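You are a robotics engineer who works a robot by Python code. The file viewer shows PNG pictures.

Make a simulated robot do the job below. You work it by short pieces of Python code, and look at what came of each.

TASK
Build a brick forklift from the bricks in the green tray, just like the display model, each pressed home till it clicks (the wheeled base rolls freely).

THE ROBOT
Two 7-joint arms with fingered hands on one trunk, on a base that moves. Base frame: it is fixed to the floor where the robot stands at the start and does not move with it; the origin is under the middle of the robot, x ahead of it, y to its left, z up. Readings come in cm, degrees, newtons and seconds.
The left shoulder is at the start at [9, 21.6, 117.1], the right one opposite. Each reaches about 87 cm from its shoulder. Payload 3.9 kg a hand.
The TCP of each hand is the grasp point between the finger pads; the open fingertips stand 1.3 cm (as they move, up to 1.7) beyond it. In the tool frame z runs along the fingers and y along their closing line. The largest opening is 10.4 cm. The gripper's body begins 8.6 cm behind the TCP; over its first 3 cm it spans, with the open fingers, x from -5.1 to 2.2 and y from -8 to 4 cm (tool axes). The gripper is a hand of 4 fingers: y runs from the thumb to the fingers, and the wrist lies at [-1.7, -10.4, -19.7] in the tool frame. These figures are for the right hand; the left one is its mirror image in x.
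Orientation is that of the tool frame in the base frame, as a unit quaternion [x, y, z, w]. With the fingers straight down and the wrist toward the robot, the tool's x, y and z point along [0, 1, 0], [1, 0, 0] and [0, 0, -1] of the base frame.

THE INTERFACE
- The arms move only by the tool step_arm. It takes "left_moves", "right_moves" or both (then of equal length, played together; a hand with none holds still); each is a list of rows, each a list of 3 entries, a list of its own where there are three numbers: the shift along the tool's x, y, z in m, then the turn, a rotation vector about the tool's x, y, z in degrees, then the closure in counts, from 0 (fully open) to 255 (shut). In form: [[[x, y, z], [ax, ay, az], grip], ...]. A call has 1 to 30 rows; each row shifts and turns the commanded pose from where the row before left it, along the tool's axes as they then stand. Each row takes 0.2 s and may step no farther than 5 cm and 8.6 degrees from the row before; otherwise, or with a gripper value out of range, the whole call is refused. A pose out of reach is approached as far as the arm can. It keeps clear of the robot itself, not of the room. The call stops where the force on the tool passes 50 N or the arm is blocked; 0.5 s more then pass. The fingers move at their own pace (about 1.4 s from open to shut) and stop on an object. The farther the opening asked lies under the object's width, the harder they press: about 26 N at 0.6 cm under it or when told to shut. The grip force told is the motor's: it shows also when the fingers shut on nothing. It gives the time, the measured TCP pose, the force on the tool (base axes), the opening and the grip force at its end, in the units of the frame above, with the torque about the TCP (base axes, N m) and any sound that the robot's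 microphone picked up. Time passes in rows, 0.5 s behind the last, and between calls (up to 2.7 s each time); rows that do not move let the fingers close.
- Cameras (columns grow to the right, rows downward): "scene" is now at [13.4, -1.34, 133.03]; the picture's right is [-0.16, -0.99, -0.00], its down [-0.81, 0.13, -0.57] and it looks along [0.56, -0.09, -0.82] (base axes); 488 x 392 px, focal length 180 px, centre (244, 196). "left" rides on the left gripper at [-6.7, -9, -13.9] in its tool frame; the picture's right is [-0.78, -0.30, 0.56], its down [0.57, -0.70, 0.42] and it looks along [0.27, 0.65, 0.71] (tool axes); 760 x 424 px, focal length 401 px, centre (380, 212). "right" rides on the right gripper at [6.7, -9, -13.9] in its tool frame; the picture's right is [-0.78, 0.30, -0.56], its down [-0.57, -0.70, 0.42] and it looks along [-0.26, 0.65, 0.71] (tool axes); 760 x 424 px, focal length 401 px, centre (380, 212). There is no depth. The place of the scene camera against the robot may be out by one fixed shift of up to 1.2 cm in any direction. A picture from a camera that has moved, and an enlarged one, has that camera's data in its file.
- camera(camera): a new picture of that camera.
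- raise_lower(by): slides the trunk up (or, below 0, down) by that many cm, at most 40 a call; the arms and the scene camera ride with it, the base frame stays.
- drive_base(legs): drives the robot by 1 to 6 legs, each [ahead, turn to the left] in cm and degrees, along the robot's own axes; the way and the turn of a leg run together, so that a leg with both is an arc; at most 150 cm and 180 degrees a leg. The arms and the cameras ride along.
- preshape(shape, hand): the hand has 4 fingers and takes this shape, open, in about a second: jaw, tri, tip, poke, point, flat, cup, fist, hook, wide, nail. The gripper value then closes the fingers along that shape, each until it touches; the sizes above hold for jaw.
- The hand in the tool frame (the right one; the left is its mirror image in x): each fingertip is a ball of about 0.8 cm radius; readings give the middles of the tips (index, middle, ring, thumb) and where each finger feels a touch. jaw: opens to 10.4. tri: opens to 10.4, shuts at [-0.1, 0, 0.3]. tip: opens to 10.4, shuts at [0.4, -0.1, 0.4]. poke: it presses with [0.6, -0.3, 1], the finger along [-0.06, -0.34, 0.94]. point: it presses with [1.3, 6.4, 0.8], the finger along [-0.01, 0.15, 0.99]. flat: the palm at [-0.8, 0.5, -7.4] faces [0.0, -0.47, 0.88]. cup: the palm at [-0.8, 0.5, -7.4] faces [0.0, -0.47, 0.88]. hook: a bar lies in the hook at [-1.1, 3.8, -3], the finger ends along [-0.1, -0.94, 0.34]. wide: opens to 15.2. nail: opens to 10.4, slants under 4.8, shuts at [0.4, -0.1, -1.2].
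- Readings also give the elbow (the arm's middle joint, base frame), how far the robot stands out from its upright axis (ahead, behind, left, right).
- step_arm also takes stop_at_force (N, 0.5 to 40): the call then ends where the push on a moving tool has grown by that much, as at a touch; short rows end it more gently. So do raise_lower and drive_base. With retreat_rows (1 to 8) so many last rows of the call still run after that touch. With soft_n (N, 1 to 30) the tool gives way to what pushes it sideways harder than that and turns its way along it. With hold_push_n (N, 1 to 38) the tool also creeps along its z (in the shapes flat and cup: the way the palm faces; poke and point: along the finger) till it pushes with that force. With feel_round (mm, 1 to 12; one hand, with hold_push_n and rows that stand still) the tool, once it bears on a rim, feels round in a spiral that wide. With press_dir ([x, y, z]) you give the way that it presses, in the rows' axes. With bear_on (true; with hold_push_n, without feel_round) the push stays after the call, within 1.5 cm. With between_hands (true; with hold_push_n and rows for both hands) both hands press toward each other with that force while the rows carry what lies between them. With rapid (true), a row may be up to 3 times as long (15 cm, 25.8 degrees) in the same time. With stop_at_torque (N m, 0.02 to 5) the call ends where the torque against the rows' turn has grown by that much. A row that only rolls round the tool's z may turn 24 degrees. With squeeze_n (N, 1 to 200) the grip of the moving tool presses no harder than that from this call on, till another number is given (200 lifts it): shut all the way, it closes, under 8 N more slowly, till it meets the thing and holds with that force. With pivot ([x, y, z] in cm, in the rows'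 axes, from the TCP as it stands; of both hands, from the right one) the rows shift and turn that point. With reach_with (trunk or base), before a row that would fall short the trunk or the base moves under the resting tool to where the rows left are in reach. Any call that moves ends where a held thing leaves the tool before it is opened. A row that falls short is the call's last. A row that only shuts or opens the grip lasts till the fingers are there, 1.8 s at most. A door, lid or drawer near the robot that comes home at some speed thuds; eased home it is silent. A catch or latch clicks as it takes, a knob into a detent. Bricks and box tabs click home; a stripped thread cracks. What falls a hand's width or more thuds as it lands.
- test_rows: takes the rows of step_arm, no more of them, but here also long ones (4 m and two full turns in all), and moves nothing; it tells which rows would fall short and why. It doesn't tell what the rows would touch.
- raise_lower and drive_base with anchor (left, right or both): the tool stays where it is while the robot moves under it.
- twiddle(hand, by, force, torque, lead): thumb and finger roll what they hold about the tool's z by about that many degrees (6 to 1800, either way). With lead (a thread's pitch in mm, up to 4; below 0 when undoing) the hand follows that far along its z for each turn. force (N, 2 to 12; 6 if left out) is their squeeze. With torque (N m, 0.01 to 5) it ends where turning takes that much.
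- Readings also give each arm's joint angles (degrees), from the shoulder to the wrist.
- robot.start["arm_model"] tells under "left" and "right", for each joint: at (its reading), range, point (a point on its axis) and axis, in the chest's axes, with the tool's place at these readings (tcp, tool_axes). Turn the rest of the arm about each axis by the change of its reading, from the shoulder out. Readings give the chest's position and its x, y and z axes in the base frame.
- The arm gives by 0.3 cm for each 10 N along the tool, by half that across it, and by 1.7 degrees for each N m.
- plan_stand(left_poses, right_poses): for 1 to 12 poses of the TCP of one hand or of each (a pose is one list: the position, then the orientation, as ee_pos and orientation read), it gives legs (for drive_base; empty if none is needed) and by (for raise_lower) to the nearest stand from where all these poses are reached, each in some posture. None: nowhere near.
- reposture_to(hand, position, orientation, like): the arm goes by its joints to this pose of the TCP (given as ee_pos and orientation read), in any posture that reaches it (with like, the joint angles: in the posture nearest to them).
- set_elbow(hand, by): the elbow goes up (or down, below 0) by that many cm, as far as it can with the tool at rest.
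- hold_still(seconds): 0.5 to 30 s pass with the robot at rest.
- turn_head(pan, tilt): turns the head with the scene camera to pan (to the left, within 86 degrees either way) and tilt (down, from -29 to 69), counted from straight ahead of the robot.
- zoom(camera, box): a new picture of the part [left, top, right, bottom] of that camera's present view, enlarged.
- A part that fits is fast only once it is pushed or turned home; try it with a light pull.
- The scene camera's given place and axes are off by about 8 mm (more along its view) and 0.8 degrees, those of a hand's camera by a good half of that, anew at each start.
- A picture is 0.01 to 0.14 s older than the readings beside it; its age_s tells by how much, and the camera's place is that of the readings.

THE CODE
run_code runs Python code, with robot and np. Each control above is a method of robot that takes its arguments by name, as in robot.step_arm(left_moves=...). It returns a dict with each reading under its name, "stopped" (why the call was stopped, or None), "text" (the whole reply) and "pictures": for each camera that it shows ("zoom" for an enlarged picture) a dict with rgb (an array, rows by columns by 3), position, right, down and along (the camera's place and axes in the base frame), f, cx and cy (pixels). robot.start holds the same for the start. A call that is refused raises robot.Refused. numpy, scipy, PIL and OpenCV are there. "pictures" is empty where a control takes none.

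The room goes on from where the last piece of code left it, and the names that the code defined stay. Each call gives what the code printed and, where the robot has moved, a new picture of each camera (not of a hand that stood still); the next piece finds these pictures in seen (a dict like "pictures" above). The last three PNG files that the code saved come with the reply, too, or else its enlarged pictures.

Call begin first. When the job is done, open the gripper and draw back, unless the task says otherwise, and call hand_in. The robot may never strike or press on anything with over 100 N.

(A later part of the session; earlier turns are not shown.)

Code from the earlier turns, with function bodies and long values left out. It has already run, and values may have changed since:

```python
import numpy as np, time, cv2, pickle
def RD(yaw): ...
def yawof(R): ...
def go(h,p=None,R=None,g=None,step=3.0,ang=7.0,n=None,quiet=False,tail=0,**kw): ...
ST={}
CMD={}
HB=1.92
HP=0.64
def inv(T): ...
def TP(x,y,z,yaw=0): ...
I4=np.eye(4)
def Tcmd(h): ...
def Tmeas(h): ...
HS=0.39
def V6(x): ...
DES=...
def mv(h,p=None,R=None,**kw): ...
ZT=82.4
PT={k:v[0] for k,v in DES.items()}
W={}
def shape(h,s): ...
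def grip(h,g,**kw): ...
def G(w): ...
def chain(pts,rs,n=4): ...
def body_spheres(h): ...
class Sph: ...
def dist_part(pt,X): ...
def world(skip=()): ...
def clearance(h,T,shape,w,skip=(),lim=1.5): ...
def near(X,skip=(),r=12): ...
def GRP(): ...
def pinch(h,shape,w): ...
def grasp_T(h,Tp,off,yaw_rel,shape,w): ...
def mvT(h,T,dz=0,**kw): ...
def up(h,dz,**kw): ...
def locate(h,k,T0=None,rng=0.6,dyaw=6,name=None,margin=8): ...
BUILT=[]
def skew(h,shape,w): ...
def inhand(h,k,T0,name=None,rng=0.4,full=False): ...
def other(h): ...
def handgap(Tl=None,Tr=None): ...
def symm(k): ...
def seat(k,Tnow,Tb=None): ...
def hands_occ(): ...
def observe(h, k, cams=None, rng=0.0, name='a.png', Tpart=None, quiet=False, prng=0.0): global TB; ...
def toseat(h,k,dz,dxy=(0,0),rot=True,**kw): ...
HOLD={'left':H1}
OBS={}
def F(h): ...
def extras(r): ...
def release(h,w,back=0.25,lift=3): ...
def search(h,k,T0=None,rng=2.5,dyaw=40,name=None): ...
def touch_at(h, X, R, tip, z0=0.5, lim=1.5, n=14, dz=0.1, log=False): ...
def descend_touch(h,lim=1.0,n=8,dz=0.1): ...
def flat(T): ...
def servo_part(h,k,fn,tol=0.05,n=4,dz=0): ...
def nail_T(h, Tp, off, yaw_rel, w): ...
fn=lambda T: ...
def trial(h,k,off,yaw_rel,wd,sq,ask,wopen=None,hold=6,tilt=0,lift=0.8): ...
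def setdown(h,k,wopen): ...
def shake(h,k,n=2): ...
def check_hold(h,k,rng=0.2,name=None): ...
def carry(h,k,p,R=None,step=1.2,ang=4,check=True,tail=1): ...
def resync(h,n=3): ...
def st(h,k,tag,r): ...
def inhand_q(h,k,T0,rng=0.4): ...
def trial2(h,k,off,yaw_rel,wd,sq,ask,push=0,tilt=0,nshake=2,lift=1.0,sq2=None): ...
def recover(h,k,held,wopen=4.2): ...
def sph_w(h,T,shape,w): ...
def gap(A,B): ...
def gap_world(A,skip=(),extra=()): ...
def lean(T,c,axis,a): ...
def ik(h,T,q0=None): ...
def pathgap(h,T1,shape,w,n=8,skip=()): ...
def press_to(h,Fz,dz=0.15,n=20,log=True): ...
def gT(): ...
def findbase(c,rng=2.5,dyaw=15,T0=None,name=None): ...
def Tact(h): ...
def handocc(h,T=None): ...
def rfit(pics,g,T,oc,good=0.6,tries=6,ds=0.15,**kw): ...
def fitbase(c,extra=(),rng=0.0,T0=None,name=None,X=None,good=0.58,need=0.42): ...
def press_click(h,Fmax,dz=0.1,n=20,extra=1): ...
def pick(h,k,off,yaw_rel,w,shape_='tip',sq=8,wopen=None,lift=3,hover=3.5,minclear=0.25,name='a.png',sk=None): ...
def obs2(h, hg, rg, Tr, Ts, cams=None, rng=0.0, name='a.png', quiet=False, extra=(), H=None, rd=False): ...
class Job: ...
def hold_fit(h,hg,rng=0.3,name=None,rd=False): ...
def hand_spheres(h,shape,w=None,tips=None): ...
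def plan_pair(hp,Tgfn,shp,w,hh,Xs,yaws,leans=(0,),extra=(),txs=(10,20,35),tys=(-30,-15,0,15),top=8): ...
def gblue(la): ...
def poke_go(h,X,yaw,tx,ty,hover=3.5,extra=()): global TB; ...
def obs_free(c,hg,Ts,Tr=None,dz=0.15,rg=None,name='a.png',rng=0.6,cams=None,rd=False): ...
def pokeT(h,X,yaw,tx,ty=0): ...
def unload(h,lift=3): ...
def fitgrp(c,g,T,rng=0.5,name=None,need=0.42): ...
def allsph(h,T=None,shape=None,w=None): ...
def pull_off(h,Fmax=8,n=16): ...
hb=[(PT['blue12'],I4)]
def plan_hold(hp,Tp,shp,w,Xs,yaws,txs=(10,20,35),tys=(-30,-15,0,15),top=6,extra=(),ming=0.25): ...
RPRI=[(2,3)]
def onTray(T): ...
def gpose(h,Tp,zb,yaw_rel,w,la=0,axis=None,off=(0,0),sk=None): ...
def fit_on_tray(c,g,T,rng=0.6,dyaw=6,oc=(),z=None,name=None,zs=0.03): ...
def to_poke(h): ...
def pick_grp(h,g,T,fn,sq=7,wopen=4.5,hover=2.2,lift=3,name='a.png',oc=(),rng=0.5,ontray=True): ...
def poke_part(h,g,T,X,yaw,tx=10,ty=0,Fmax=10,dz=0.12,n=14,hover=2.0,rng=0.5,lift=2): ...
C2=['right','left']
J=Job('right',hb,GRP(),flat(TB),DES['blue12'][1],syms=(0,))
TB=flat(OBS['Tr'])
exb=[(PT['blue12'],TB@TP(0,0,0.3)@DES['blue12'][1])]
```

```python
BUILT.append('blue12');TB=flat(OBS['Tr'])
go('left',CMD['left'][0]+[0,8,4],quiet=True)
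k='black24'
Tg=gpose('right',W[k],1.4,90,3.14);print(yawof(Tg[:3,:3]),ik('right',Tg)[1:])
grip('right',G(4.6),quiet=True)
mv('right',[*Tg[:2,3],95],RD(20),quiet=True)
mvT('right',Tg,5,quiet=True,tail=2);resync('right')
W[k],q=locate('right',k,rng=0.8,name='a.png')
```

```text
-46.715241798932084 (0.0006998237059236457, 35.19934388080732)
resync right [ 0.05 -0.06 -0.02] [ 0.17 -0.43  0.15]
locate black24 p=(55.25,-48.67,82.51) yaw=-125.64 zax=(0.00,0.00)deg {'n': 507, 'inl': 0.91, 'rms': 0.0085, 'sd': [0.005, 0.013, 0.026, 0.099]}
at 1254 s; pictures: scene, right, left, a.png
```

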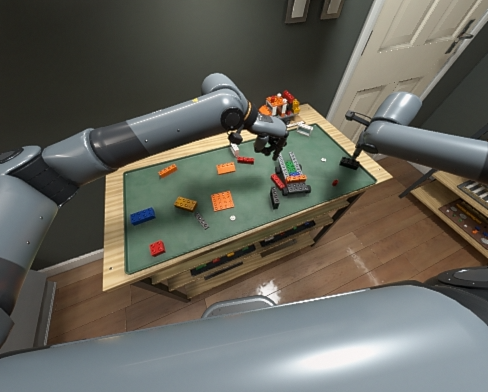

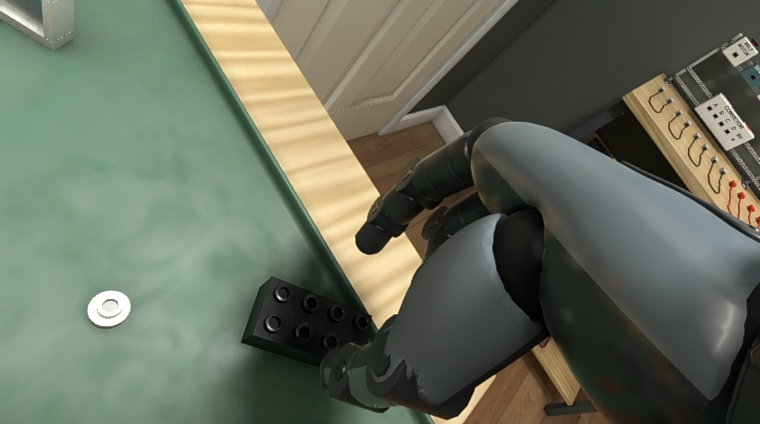

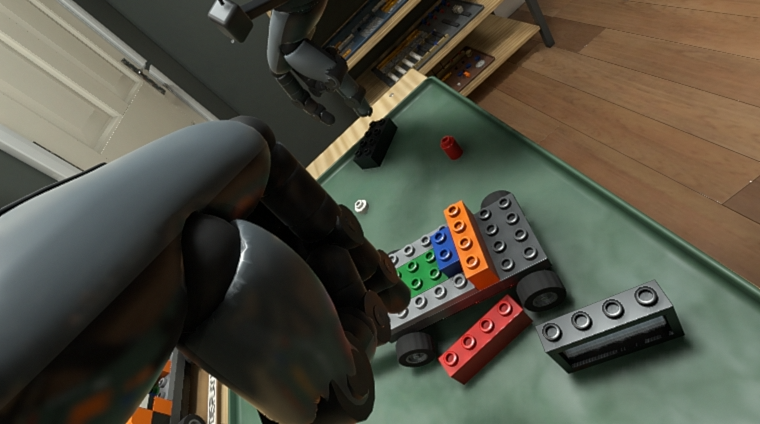

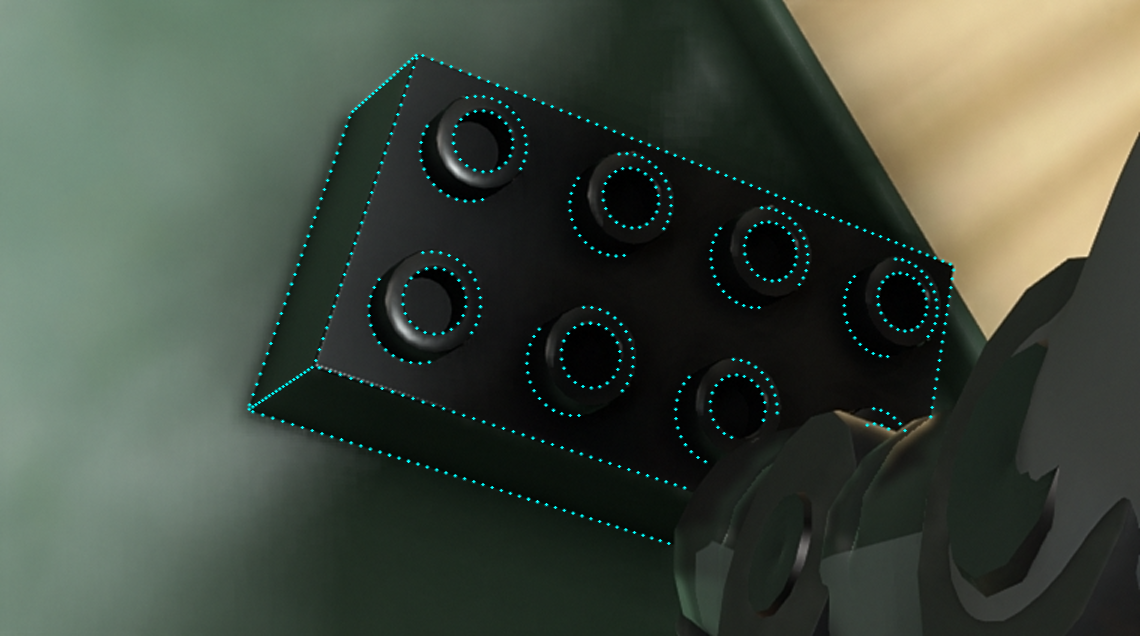

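```python
bk=[(PT[k],I4)]
pick_grp('right',bk,W[k],lambda T:gpose('right',T,1.35,90,3.14),sq=6,wopen=4.4,hover=3.0,rng=0.3,lift=2)
def set_down(h,g,Tp,wopen,lift=3.5,whalf=None):
    Tl=Tp@inv(HOLD[h]);mv(h,[*Tl[:2,3],max(CMD[h][0][2],Tl[2,3]+0.8)],Tl[:3,:3],step=1.5,ang=5,quiet=True)
    mvT(h,Tl,0.8,quiet=True,tail=2,step=1.0)
    hold_fit(h,g);Tl=Tp@inv(HOLD[h]);mvT(h,Tl,0.25,quiet=True,tail=2,step=0.4)
    descend_touch(h,lim=0.9,n=7,dz=0.1)
    if whalf: grip(h,G(whalf),tail=2,quiet=True)
    grip(h,G(wopen),tail=3,quiet=True)
    up(h,lift,step=0.6,quiet=True,tail=1)
Tn=TP(53,-43,ZT+0.08,-108)
set_down('right',bk,Tn,4.6,whalf=3.1)
W[k],q=locate('right',k,Tn,rng=0.6,name='a.png')
```

```text
tray fit p=(55.27,-48.74,82.42) yaw=-125.57 zax=(-0.00,-0.01)deg 0.87 522
tray fit p=(55.37,-48.50,82.46) yaw=-125.58 zax=(-0.00,-0.01)deg 0.86 506
closed w 2.4 gf 5.7 [ 0.12 -0.08  0.2 ] [[0.76, 1.89, 0.45], [-0.12, -2.42, 0.29]]
hold p=(55.22,-48.52,83.59) yaw=-123.83 zax=(0.50,-0.43)deg tool [ 0.33 -0.14  1.58] 0.78 w 2.4
hold p=(53.03,-42.97,83.28) yaw=-109.29 zax=(0.18,-0.24)deg tool [ 0.37 -0.13  1.58] 0.8 w 2.42
touch after 4 F [-0.37 -0.93  1.27] M [-0.02, -0.01, 0.0] {}
locate black24 p=(53.16,-43.02,82.42) yaw=-107.90 zax=(0.00,0.00)deg {'n': 527, 'inl': 0.85, 'rms': 0.0081, 'sd': [0.008, 0.012, 0.023, 0.101]}
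at 1273 s; pictures: scene, right, a.png
```

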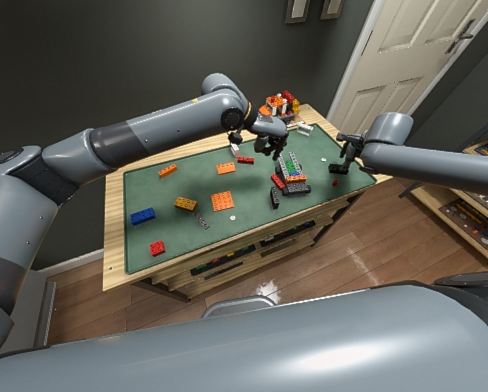

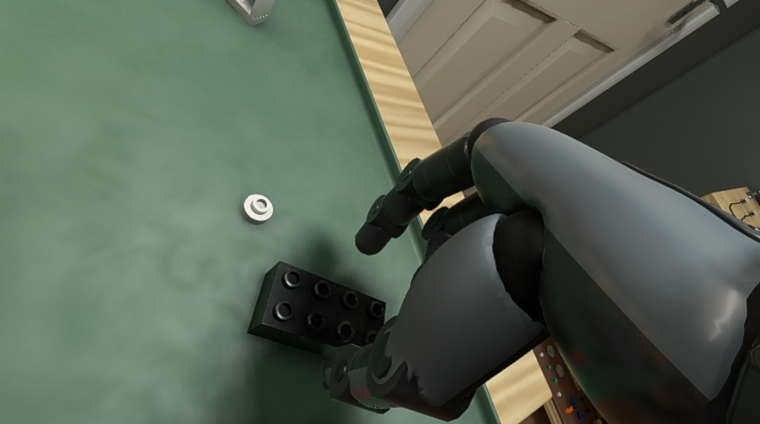

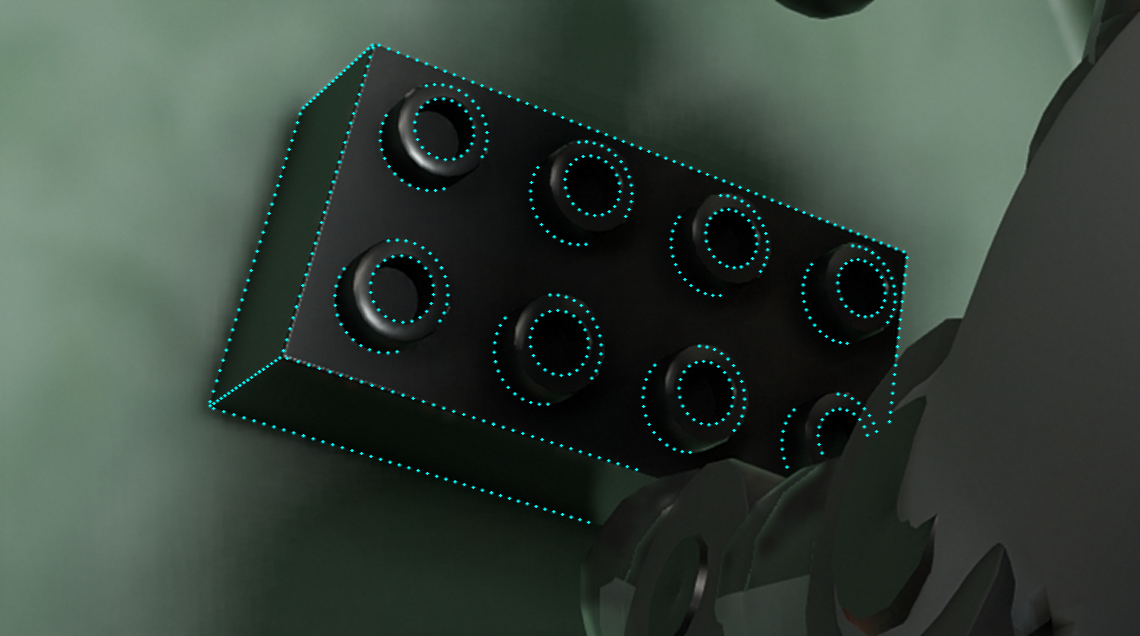

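```python
W[k]=W[k]@TP(0,0,0,180)
up('right',2,quiet=True)
pick_grp('right',bk,W[k],lambda T:gpose('right',T,1.35,0,6.34),sq=8,wopen=7.6,hover=3.0,rng=0.5,lift=8)
RPRI[0]=(2,3)
J=Job('right',bk,GRP(),flat(TB),DES[k][1])
T=J.target(0);print(np.round(T[:3,3],1),yawof(T[:3,:3]),clearance('right',T,'tip',6,skip=(k,)))
W.pop(k)
zs=HP+0.1
plan_hold('right',T,'tip',6,[(3.2,0,zs)],range(-100,-49,10),top=3)
plan_hold('right',T,'tip',6,[(3.2,1.6,zs)],range(-100,-49,10),top=3)
```

```text
tray fit p=(52.98,-43.16,82.53) yaw=72.21 zax=(-0.00,-0.00)deg 0.8 578
tray fit p=(53.31,-43.01,82.39) yaw=72.39 zax=(-0.01,0.00)deg 0.7 580
closed w 5.99 gf 7.4 [-0.07 -0.16  0.04] [[0.94, 3.65, 0.4], [-0.07, -3.77, 0.32]]
hold p=(53.25,-42.88,83.48) yaw=73.57 zax=(-0.67,-0.54)deg tool [0.63 0.04 1.61] 0.74 w 5.99
[ 46.4 -24.3  87.2] 79.82930851232939 {'redA': 1.19, 'base': 0.5, 'orangeA': 0.75, 'tray': 3.62}
(2.97, 1.09, (3.2, 0, 0.74), -90, 10, 15) 23
(2.49, 1.08, (3.2, 0, 0.74), -80, 10, 15) 31
(3.27, 1.02, (3.2, 0, 0.74), -90, 20, 15) 26
(3.28, 1.09, (3.2, 1.6, 0.74), -90, 10, 15) 27
(3.13, 1.08, (3.2, 1.6, 0.74), -80, 10, 15) 34
(2.74, 1.07, (3.2, 1.6, 0.74), -70, 10, 15) 39
at 1285 s; pictures: scene, right, a.png
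```

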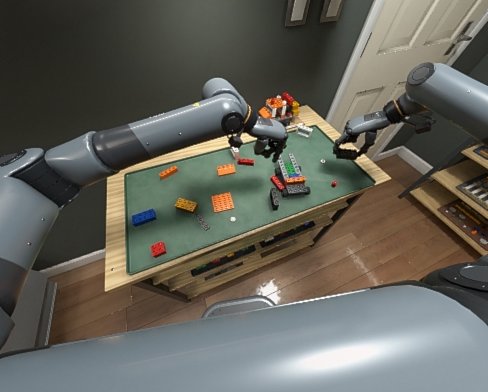

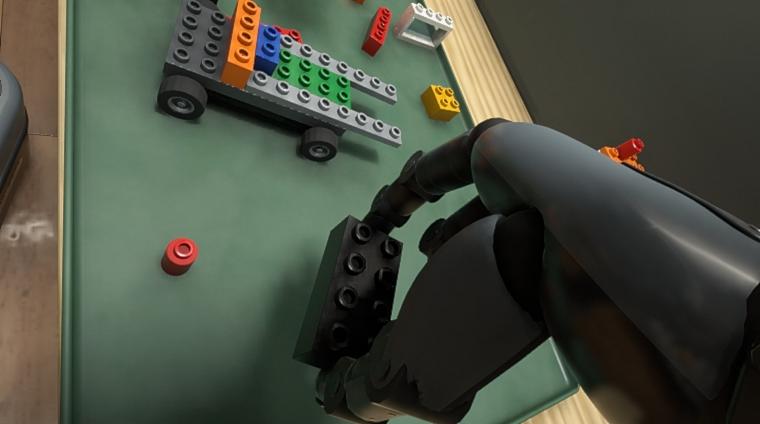

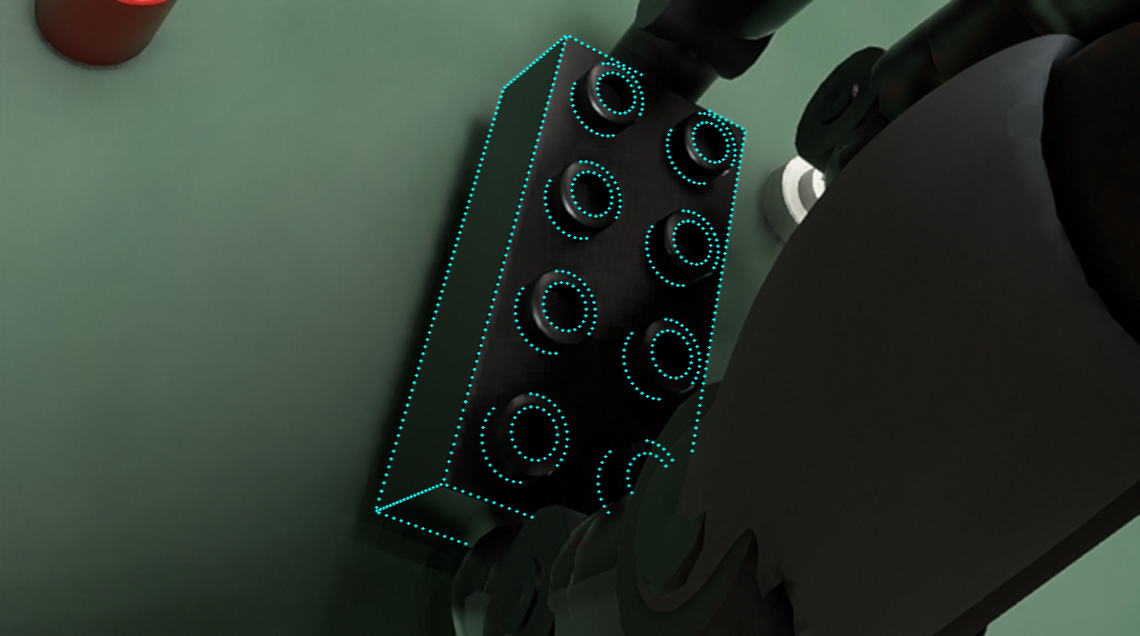

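```python
Tr=poke_go('left',(3.2,1.6,HP+0.1),-80,10,15,hover=3.0)
press_to('left',6,dz=0.15,n=16)
T=J.target(3.0,(-0.4,0));print(pathgap('right',T,'tip',6))
mv('right',[*T[:2,3],CMD['right'][0][2]],T[:3,:3],step=2.5,ang=6,quiet=True)
J.to(3.0,(-0.4,0));resync('right')
hold_fit('right',bk)
J.obs(rng=0.8,name='a.png');print(handgap(),F('left'))
```

```text
path [12.83  2.84]
p=(50.78,-24.24,85.43) yaw=-1.06 zax=(0.06,0.06)deg 0.78
path [12.9  -0.36]
[[-0.2, -0.0, 0.3], [-0.1, 0.0, 0.5], [-0.1, -0.2, 1.5], [-0.2, -1.0, 2.9], [0.2, -0.6, 5.3], [-0.2, -1.5, 6.8]]
[3.82 1.55]
resync right [-0.08  0.08 -0.07] [-0.18 -0.08  0.19]
hold p=(45.29,-24.07,88.96) yaw=88.72 zax=(0.17,0.93)deg tool [0.65 0.06 1.61] 0.76 w 5.99
obs d=[-0.674, 0.145, 3.361] rot=[-0.9, 0.21, -0.55] inl=0.77 sd=[0.016, 0.023, 0.031, 0.281, 0.227, 0.14] [right ref inl=0.81 n=257] p=(50.76,-24.29,85.61) yaw=-0.74 zax=(-0.10,0.10)deg
4.8 [ 0.   -0.08  6.84]
at 1301 s; pictures: scene, right, left, a.png
```

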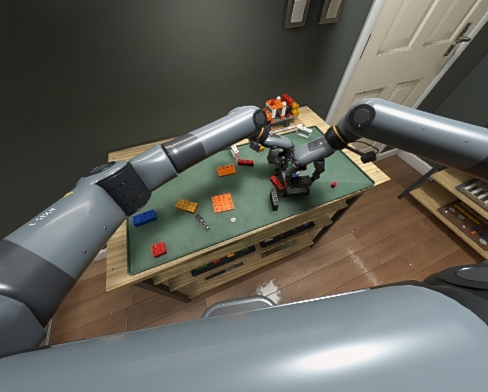

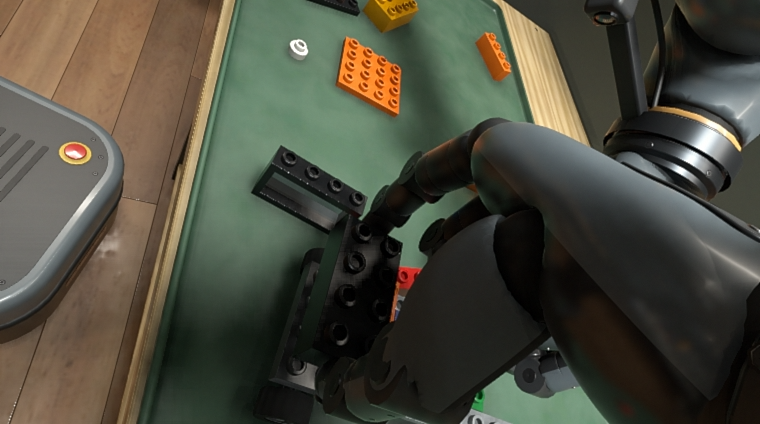

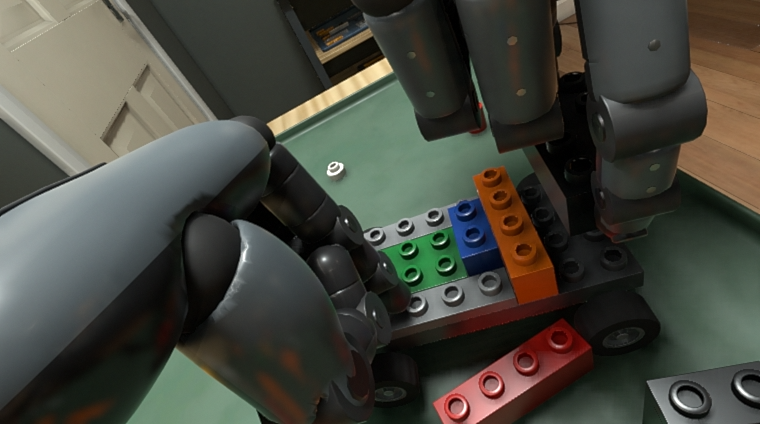

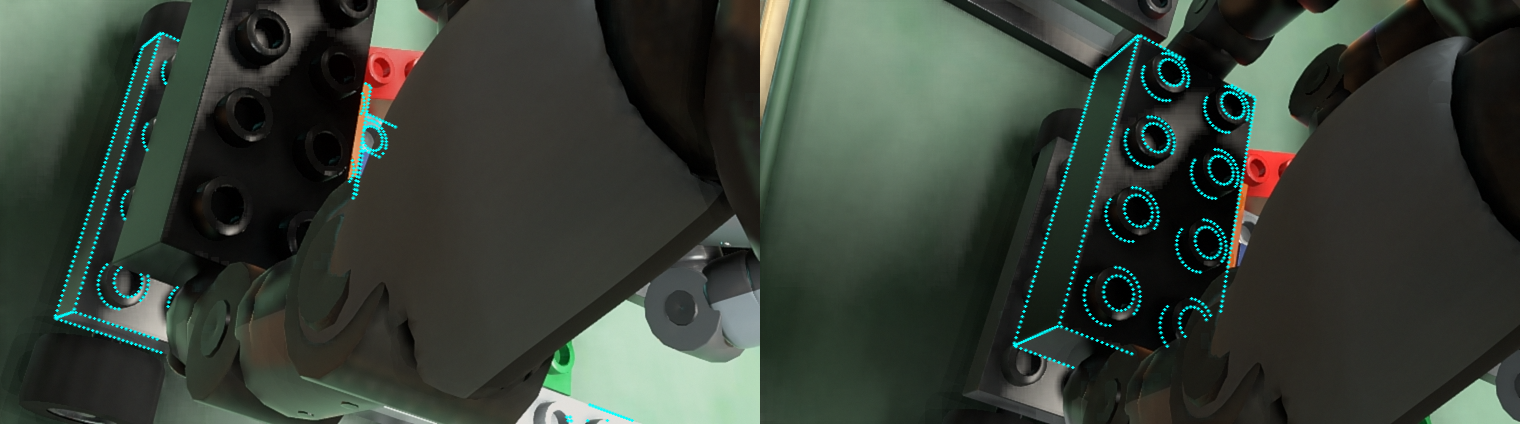

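```python
J.obs(cams=C2)
J.to(1.6,(-0.25,0));J.obs(cams=C2)
J.to(0.7,(-0.1,0),rot=np.abs(J.a).max()>0.6);J.obs(cams=C2,name='a.png');print(handgap(),F('left'))
```

```text
obs d=[-0.671, 0.122, 3.398] rot=[-1.09, -0.04, -0.66] inl=0.66 sd=[0.006, 0.008, 0.007, 0.178, 0.177, 0.084] [right ref inl=0.81 n=256] [left ref inl=0.76 n=1356] p=(50.76,-24.30,85.62) yaw=-0.77 zax=(-0.19,0.09)deg
obs d=[-0.231, -0.08, 1.534] rot=[-0.44, 0.33, -0.09] inl=0.68 sd=[0.006, 0.01, 0.01, 0.201, 0.191, 0.096] [right ref inl=0.73 n=278] [left ref inl=0.72 n=1235] p=(50.74,-24.20,85.70) yaw=-0.63 zax=(-0.40,-0.26)deg
obs d=[-0.129, 0.028, 0.721] rot=[-0.37, 0.37, -0.03] inl=0.69 sd=[0.007, 0.012, 0.01, 0.239, 0.196, 0.101] [right ref inl=0.7 n=266] [left ref inl=0.73 n=1136] p=(50.77,-24.23,85.71) yaw=-0.66 zax=(-0.48,-0.42)deg
3.9 [-0.08  1.64  7.37]
at 1303 s; pictures: scene, right, a.png
```

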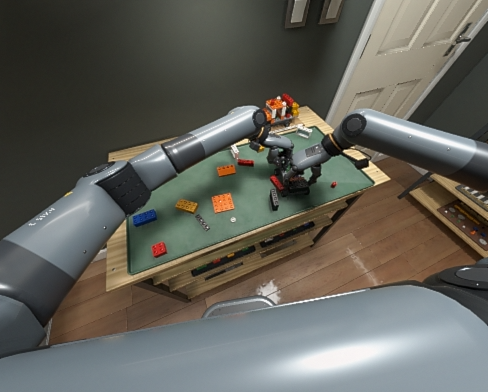

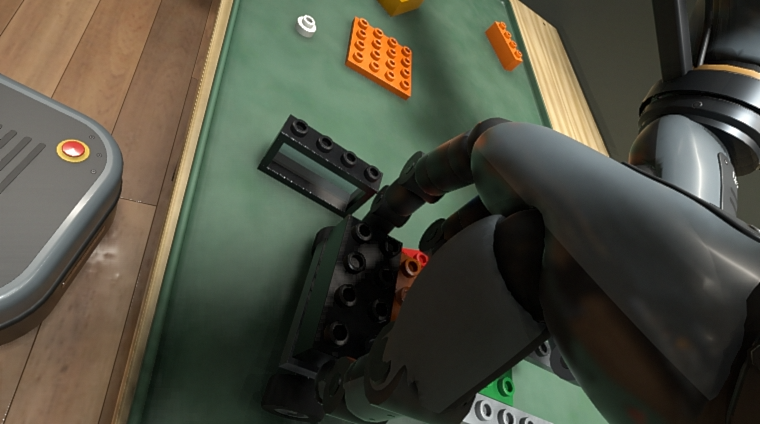

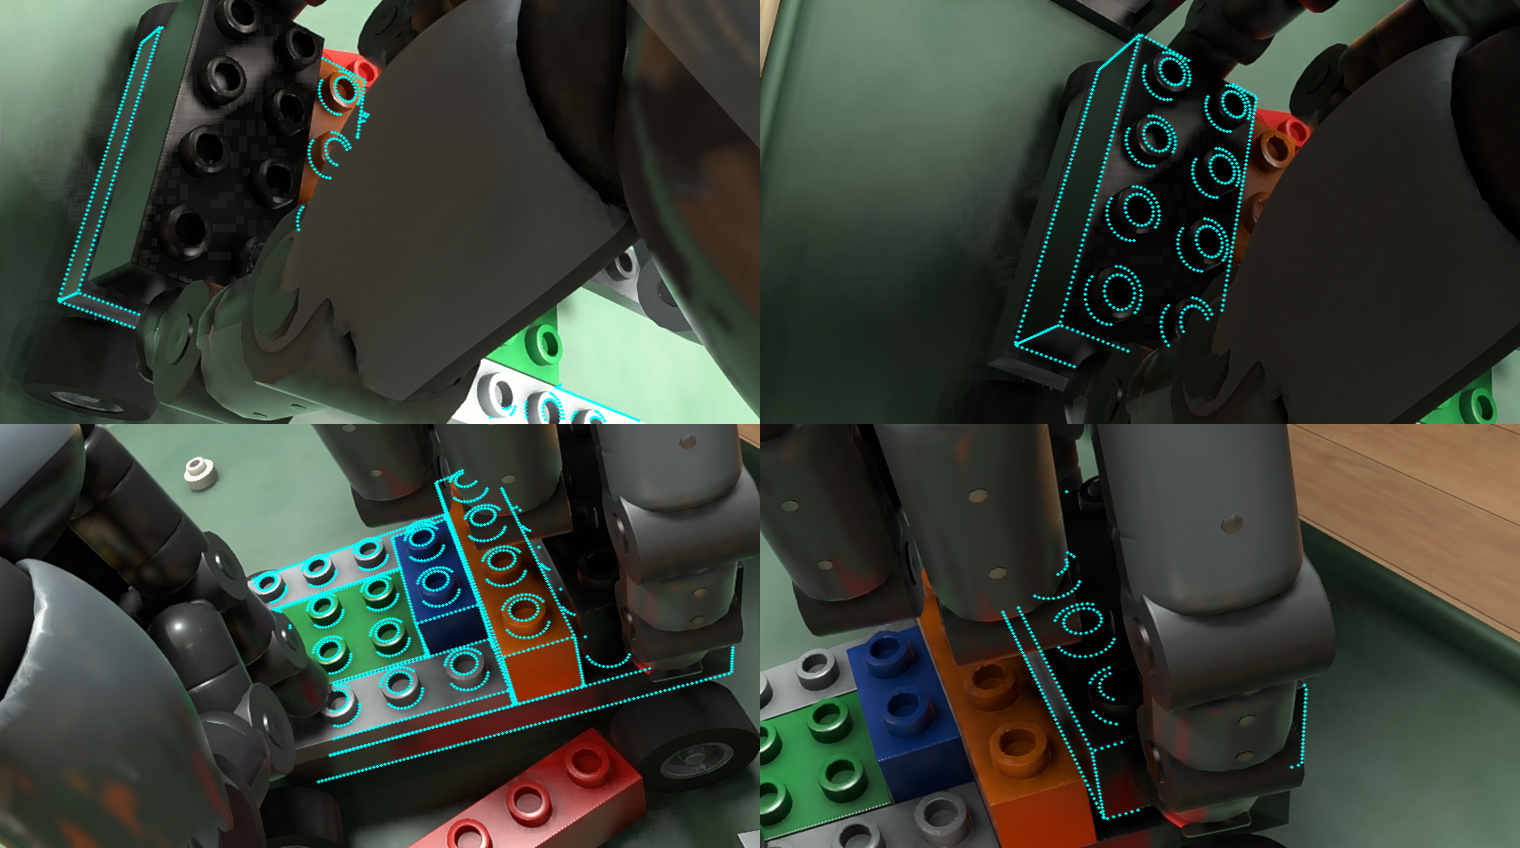

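```python
okk=J.align(0.5,(-0.01,0),tol=0.04,cams=C2,rtol=0.7);print(okk)
if okk:
    r=press_click('right',7,dz=0.12,n=10)
    J.obs(cams=C2,name='a.png');print(F('left'))
```

```text
obs d=[0.033, -0.002, 0.528] rot=[-0.48, 0.37, -0.12] inl=0.73 sd=[0.009, 0.012, 0.012, 0.237, 0.205, 0.109] [right ref inl=0.74 n=282] [left ref inl=0.72 n=1108] p=(50.71,-24.24,85.68) yaw=-0.67 zax=(-0.45,-0.13)deg
obs d=[0.015, 0.059, 0.522] rot=[-0.46, 0.42, -0.12] inl=0.71 sd=[0.009, 0.011, 0.01, 0.23, 0.212, 0.107] [right ref inl=0.72 n=271] [left ref inl=0.71 n=1116] p=(50.69,-24.30,85.65) yaw=-0.65 zax=(-0.41,-0.23)deg
obs d=[-0.056, -0.017, 0.45] rot=[-0.43, 0.81, -0.1] inl=0.66 sd=[0.011, 0.013, 0.012, 0.24, 0.247, 0.113] [right ref inl=0.77 n=269] [left ref inl=0.71 n=1122] p=(50.72,-24.28,85.70) yaw=-0.66 zax=(-0.43,-0.19)deg
obs d=[0.032, 0.031, 0.466] rot=[0.29, 0.09, -0.1] inl=0.67 sd=[0.009, 0.012, 0.011, 0.227, 0.212, 0.11] [right ref inl=0.74 n=272] [left ref inl=0.72 n=1127] p=(50.69,-24.30,85.74) yaw=-0.57 zax=(-0.61,-0.04)deg
False
at 1306 s; pictures: scene, 1689_zoom.png, 1690_zoom.png, 1691_zoom.png
```

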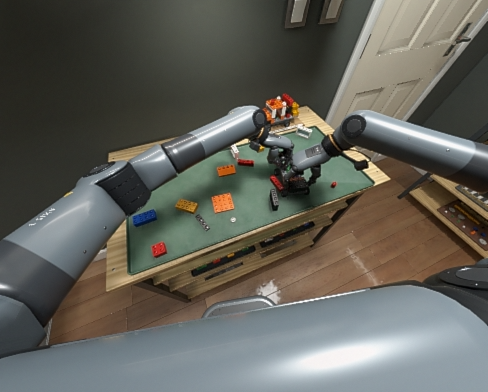

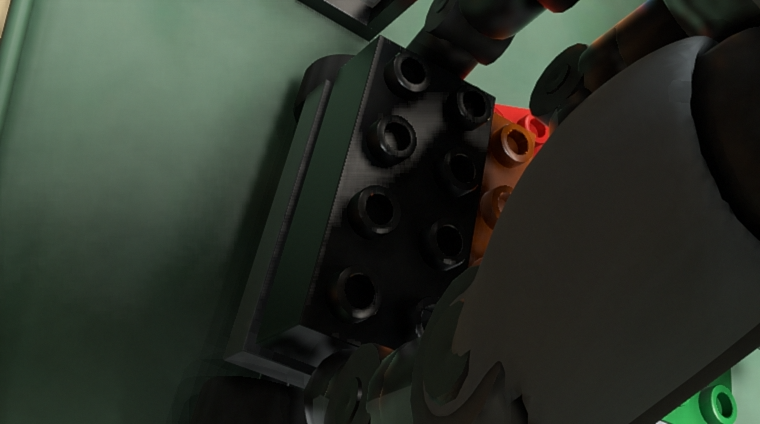

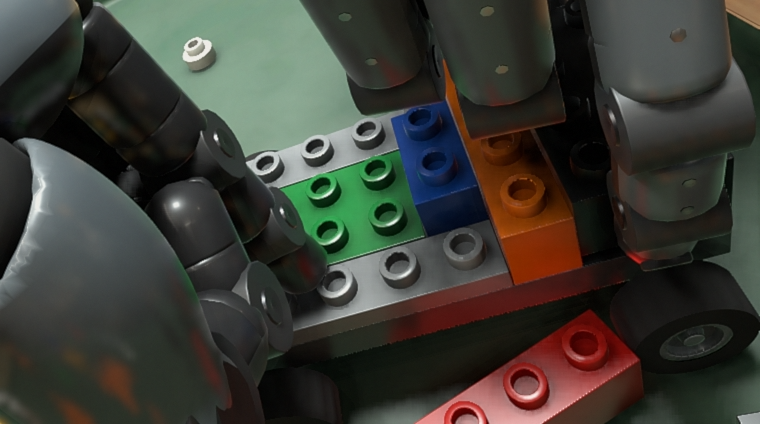

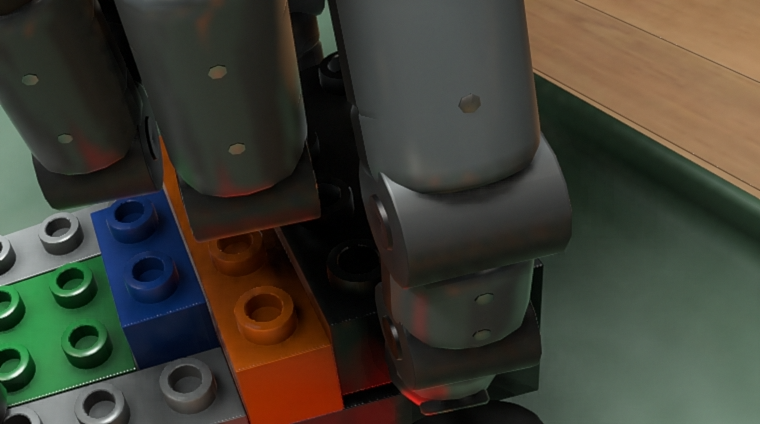

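```python
r=press_click('right',7,dz=0.12,n=10)
J.obs(cams=C2,name='a.png');print(F('left'))
```

```text
Fz [0.2, 1.2, 4.0, 5.6, 7.1] last F [-1.67 -0.61  7.1 ] M [0.01, 0.05, -0.01] []
obs d=[0.165, 0.158, -0.156] rot=[-0.03, 1.19, 0.42] inl=0.65 sd=[0.021, 0.022, 0.025, 0.292, 0.394, 0.146] [right ref inl=0.61 n=297] [left ref inl=0.71 n=1075] p=(50.52,-24.44,85.87) yaw=-0.86 zax=(-0.70,-0.22)deg
[ 1.71 -0.55  6.06]
at 1312 s; pictures: scene, a.png
```

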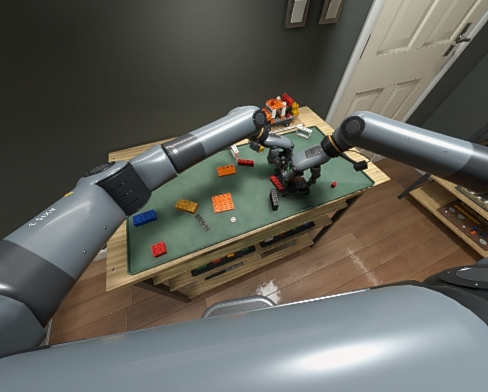

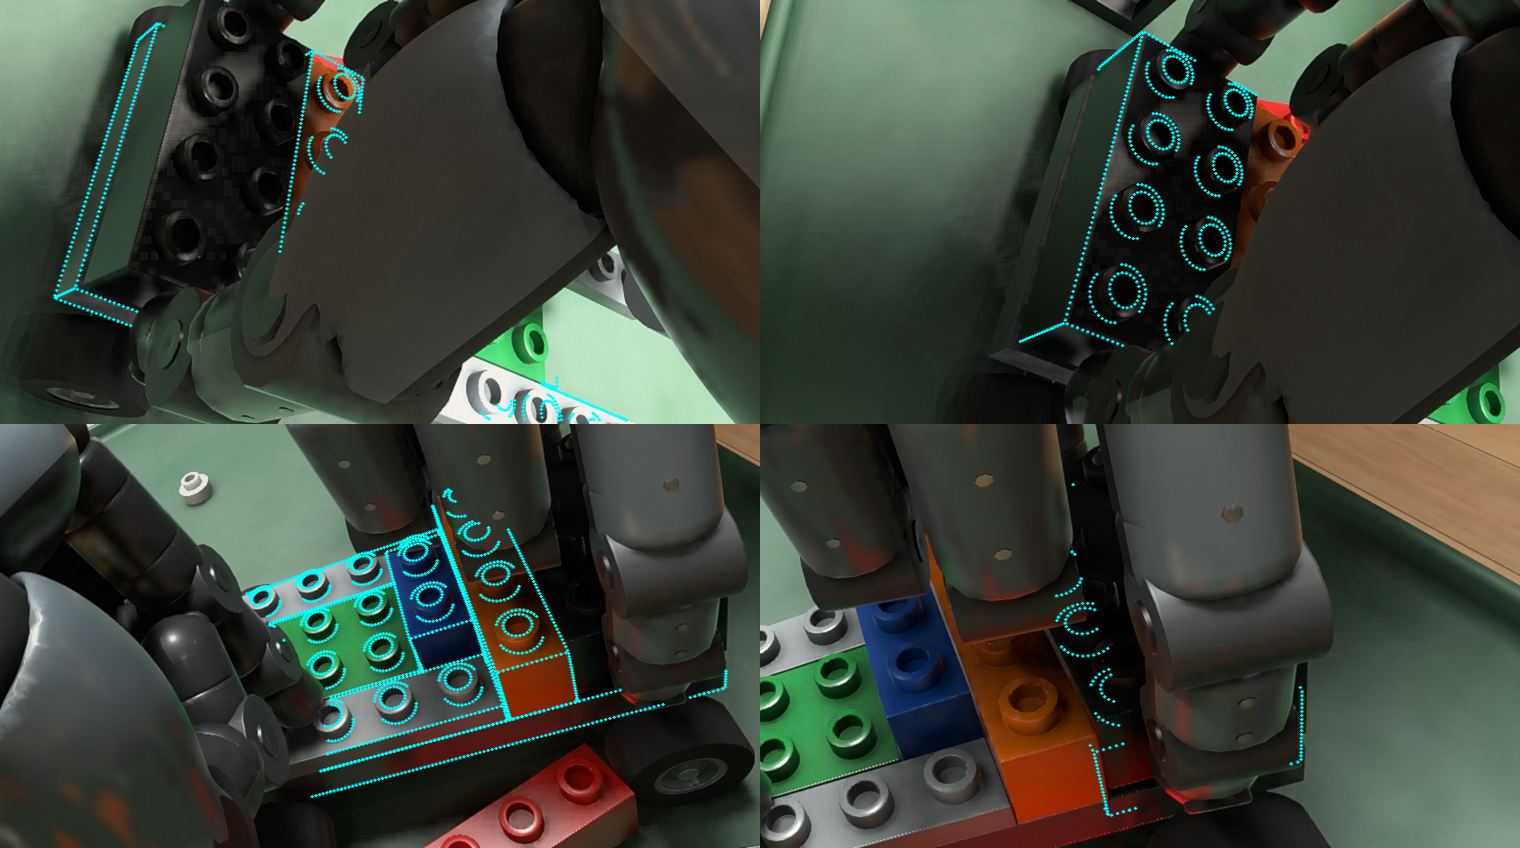

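```python
def jpress(J,Fmax,dz=0.12,n=12,cams=None,name='a.png',obs=True):
    h=J.h;e0=Tcmd(h)[:3,3]-Tmeas(h)[:3,3]
    r=press_click(h,Fmax,dz=dz,n=n)
    e1=Tcmd(h)[:3,3]-Tmeas(h)[:3,3];J.Tr[2,3]+=(e1-e0)[2]
    if obs:
        try: J.obs(cams=cams,name=name)
        except RuntimeError as e: print('obs failed',e)
    return r
print(Tcmd('right')[:3,3]-Tmeas('right')[:3,3])
J.Tr=TP(50.70,-24.29,85.35,-0.7)
hold_fit('right',bk)
J.obs(cams=C2,name='a.png')
```

```text
[-0.12 -0.03 -0.21]
hold p=(45.81,-24.27,85.74) yaw=89.48 zax=(1.43,0.07)deg tool [ 0.77 -0.04  1.38] 0.78 w 6.01
obs d=[-0.025, -0.003, 0.321] rot=[-0.28, 1.68, 0.1] inl=0.7 sd=[0.01, 0.015, 0.014, 0.247, 0.227, 0.124] [right ref inl=0.75 n=269] [left ref inl=0.71 n=1084] p=(50.68,-24.29,85.42) yaw=-0.59 zax=(-0.60,-0.27)deg
at 1312 s; pictures: a.png
```

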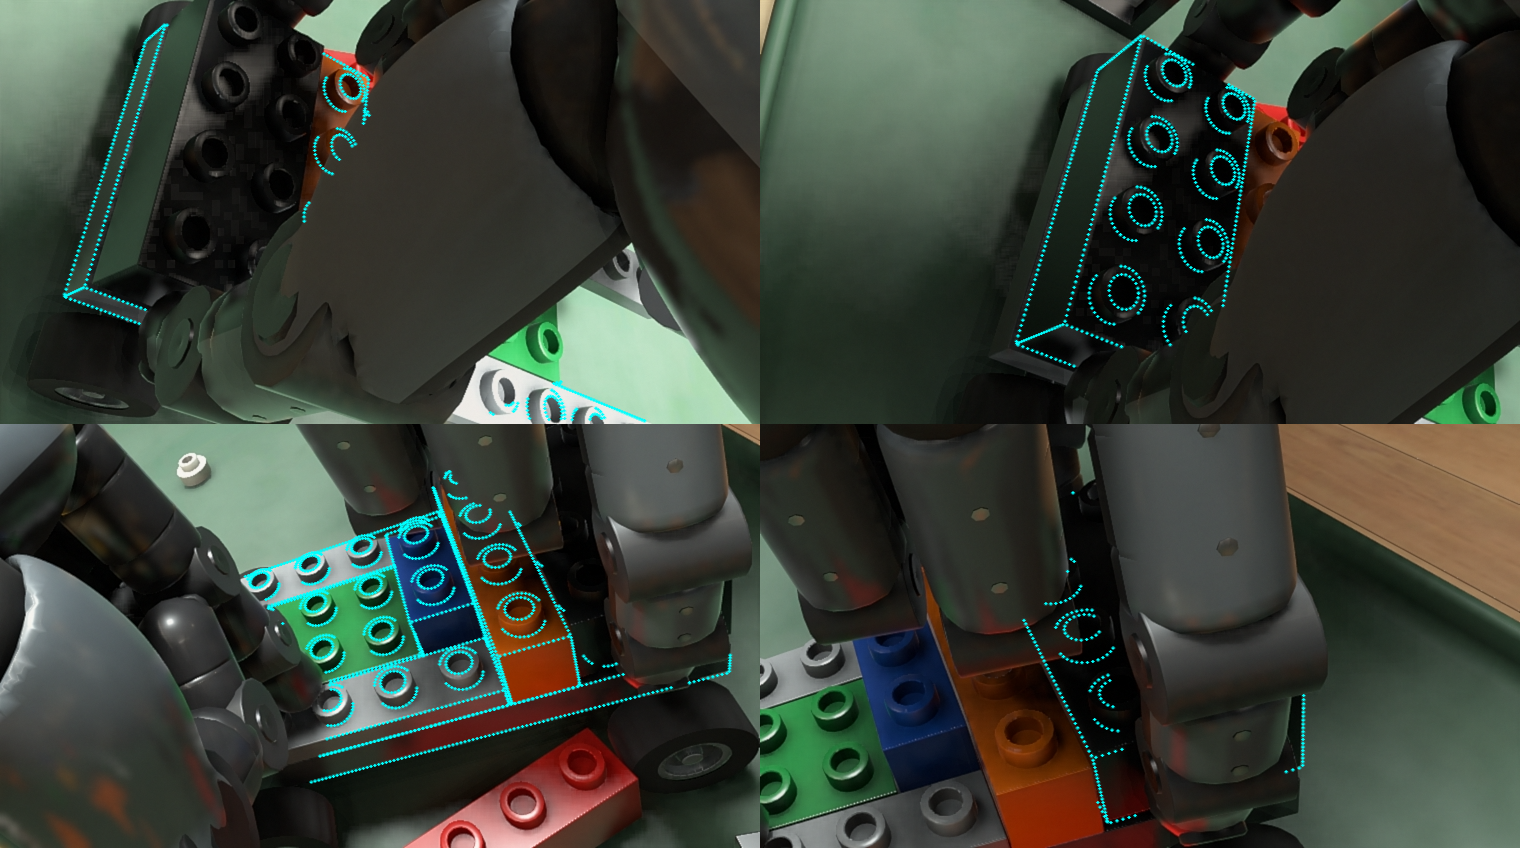

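```python
TB=flat(J.Tr);TB[2,3]=85.68
def let_go(h,w,lift=4,back=0.2):
    up(h,back,tail=2,quiet=True);grip(h,G(w-0.1),tail=2,quiet=True);grip(h,G(w+1.1),tail=3,quiet=True);up(h,lift,step=0.6,quiet=True)
let_go('right',6.34,lift=5)
to_poke('right')
ex=[(PT[k],TB@TP(0,0,0.3)@DES[k][1])]
Tr=poke_go('right',(-4.85,0,HB+0.42),88,10,0,hover=2.5,extra=ex)
print(ST['right_fingertips'][0],handgap())
```

```text
right poke tips [0.63, -0.93, -0.17] [1.69, -0.17, -3.48]
path [4.57 3.23]
p=(50.64,-24.38,85.63) yaw=-0.84 zax=(-0.07,0.28)deg 0.85
path [4.46 1.39]
[0.5, -1.09, -0.13] 4.5
at 1323 s; pictures: scene, right, a.png
```

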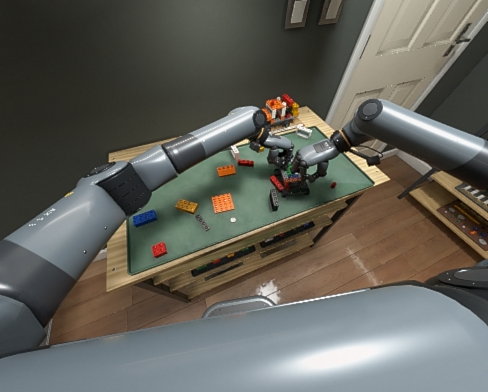

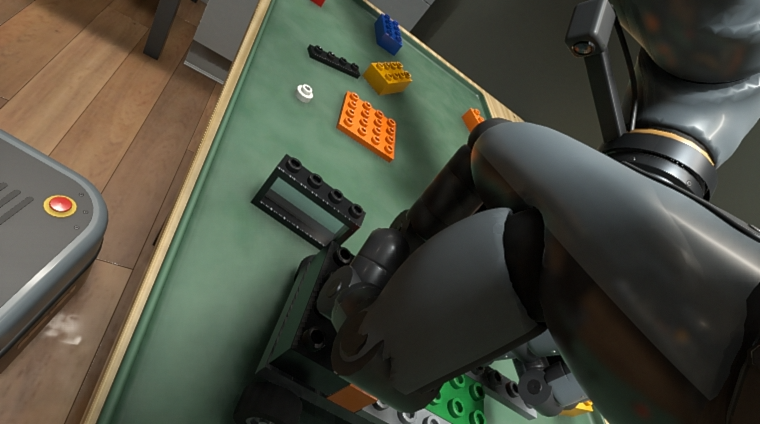

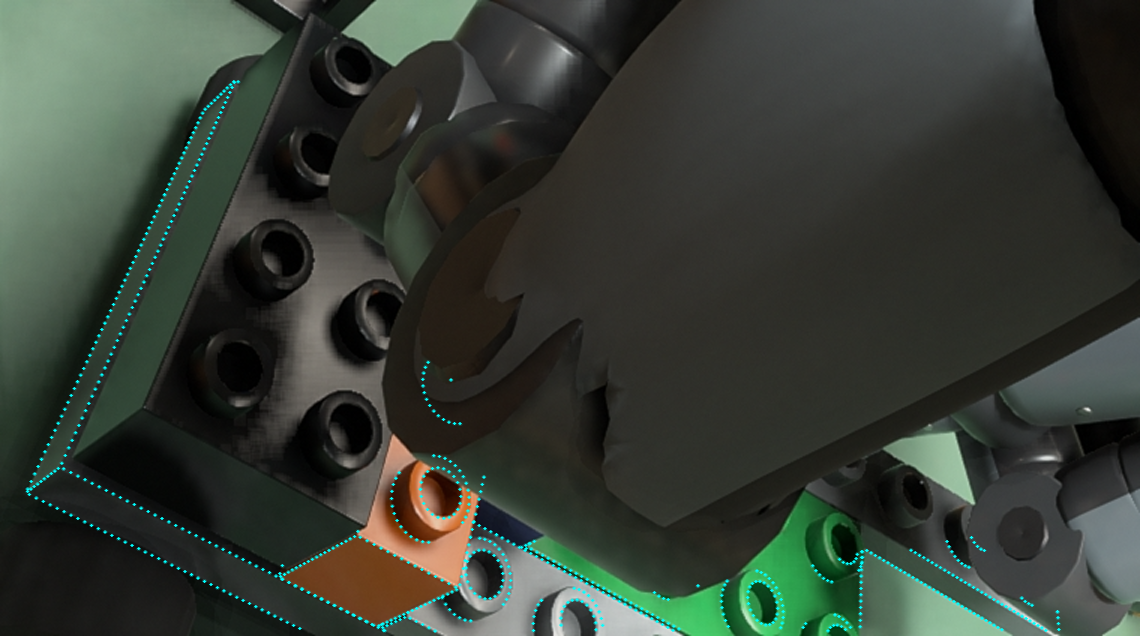

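```python
def to_poke(h):
    for i in range(3):
        if ST[h+'_shape']!='tip': shape(h,'tip')
        grip(h,G(4.5),tail=2,quiet=True)
        shape(h,'poke');go(h,quiet=True,tail=2);t=ST[h+'_fingertips'][0]
        print(h,'poke tips',t,ST[h+'_fingertips'][3])
        if t[1]>-0.35: return
    raise RuntimeError('poke jammed')
up('right',5,quiet=True)
to_poke('right')
Tr=poke_go('right',(-4.85,0,HB+0.42),88,10,0,hover=2.5,extra=ex)
print(ST['right_fingertips'][0],handgap())
r=press_click('right',24,dz=0.15,n=20);print(F('left'))
```

```text
right poke tips [0.7, 0.07, 0.22] [0.61, -0.38, -3.94]
path [4.91 3.23]
p=(50.51,-24.32,85.76) yaw=-0.85 zax=(-0.22,-0.03)deg 0.73
path [4.61 1.57]
[0.7, 0.07, 0.22] 4.7
Fz [0.1, -0.3, 0.3, 0.5, 2.5, 3.8, 5.5, 7.1, 9.3, 10.7, 13.4, 17.3, 18.1, 20.2, 23.1, 24.7] last F [ 0.3  -1.81 24.73] M [0.09, 0.25, 0.02] []
[ 0.34 -1.84  4.4 ]
at 1348 s; pictures: scene, right, a.png
```

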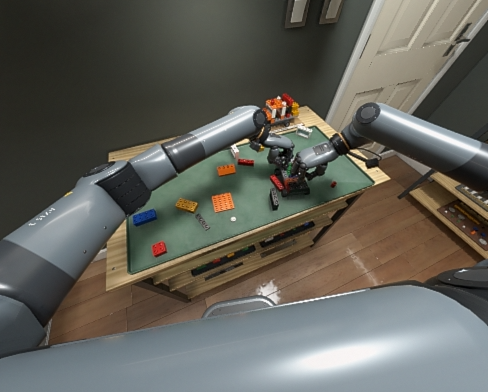

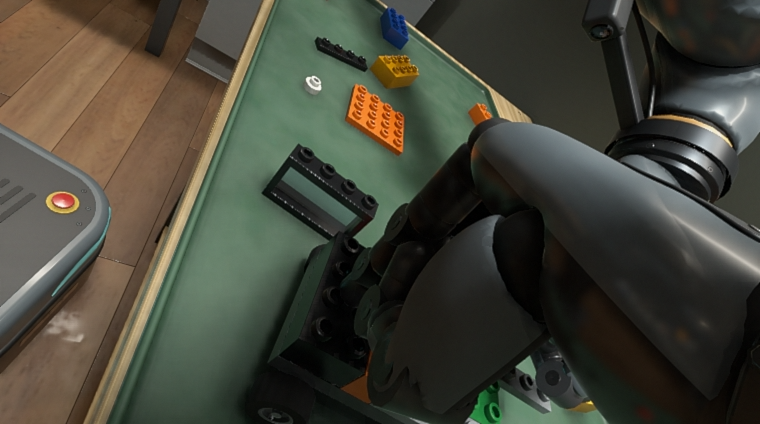

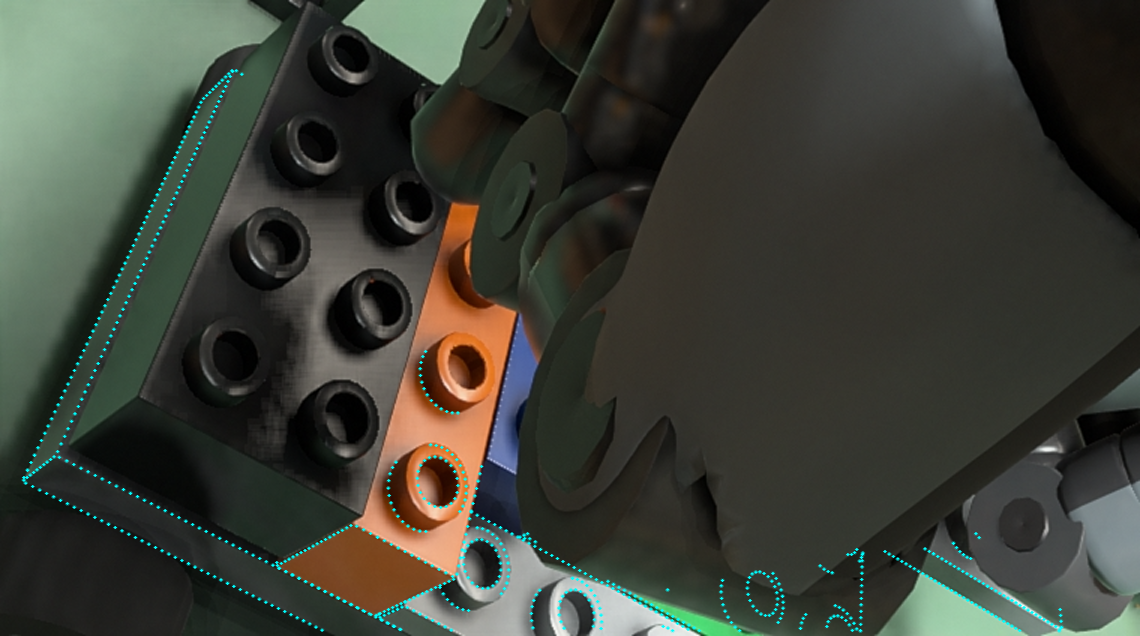

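```python
unload('right',lift=3.2)
print(F('left'))
print(obs_free('right',bk,DES[k][1],dz=0.1,name='a.png',rng=0.5,cams=C2)[:2])
```

```text
[ 0.34 -1.84  4.4 ]
obs d=[0.038, -0.001, 0.043] rot=[-0.0, -2.37, 0.2] inl=0.77 sd=[0.007, 0.006, 0.004, 0.122, 0.209, 0.077] [right ref inl=0.72 n=496] [left ref inl=0.76 n=1156] p=(50.71,-24.23,85.68) yaw=-0.90 zax=(-0.28,-0.11)deg
(array([ 0.04, -0.  ,  0.04]), array([-0.  , -2.37,  0.2 ]))
at 1352 s; pictures: scene, right, a.png
```

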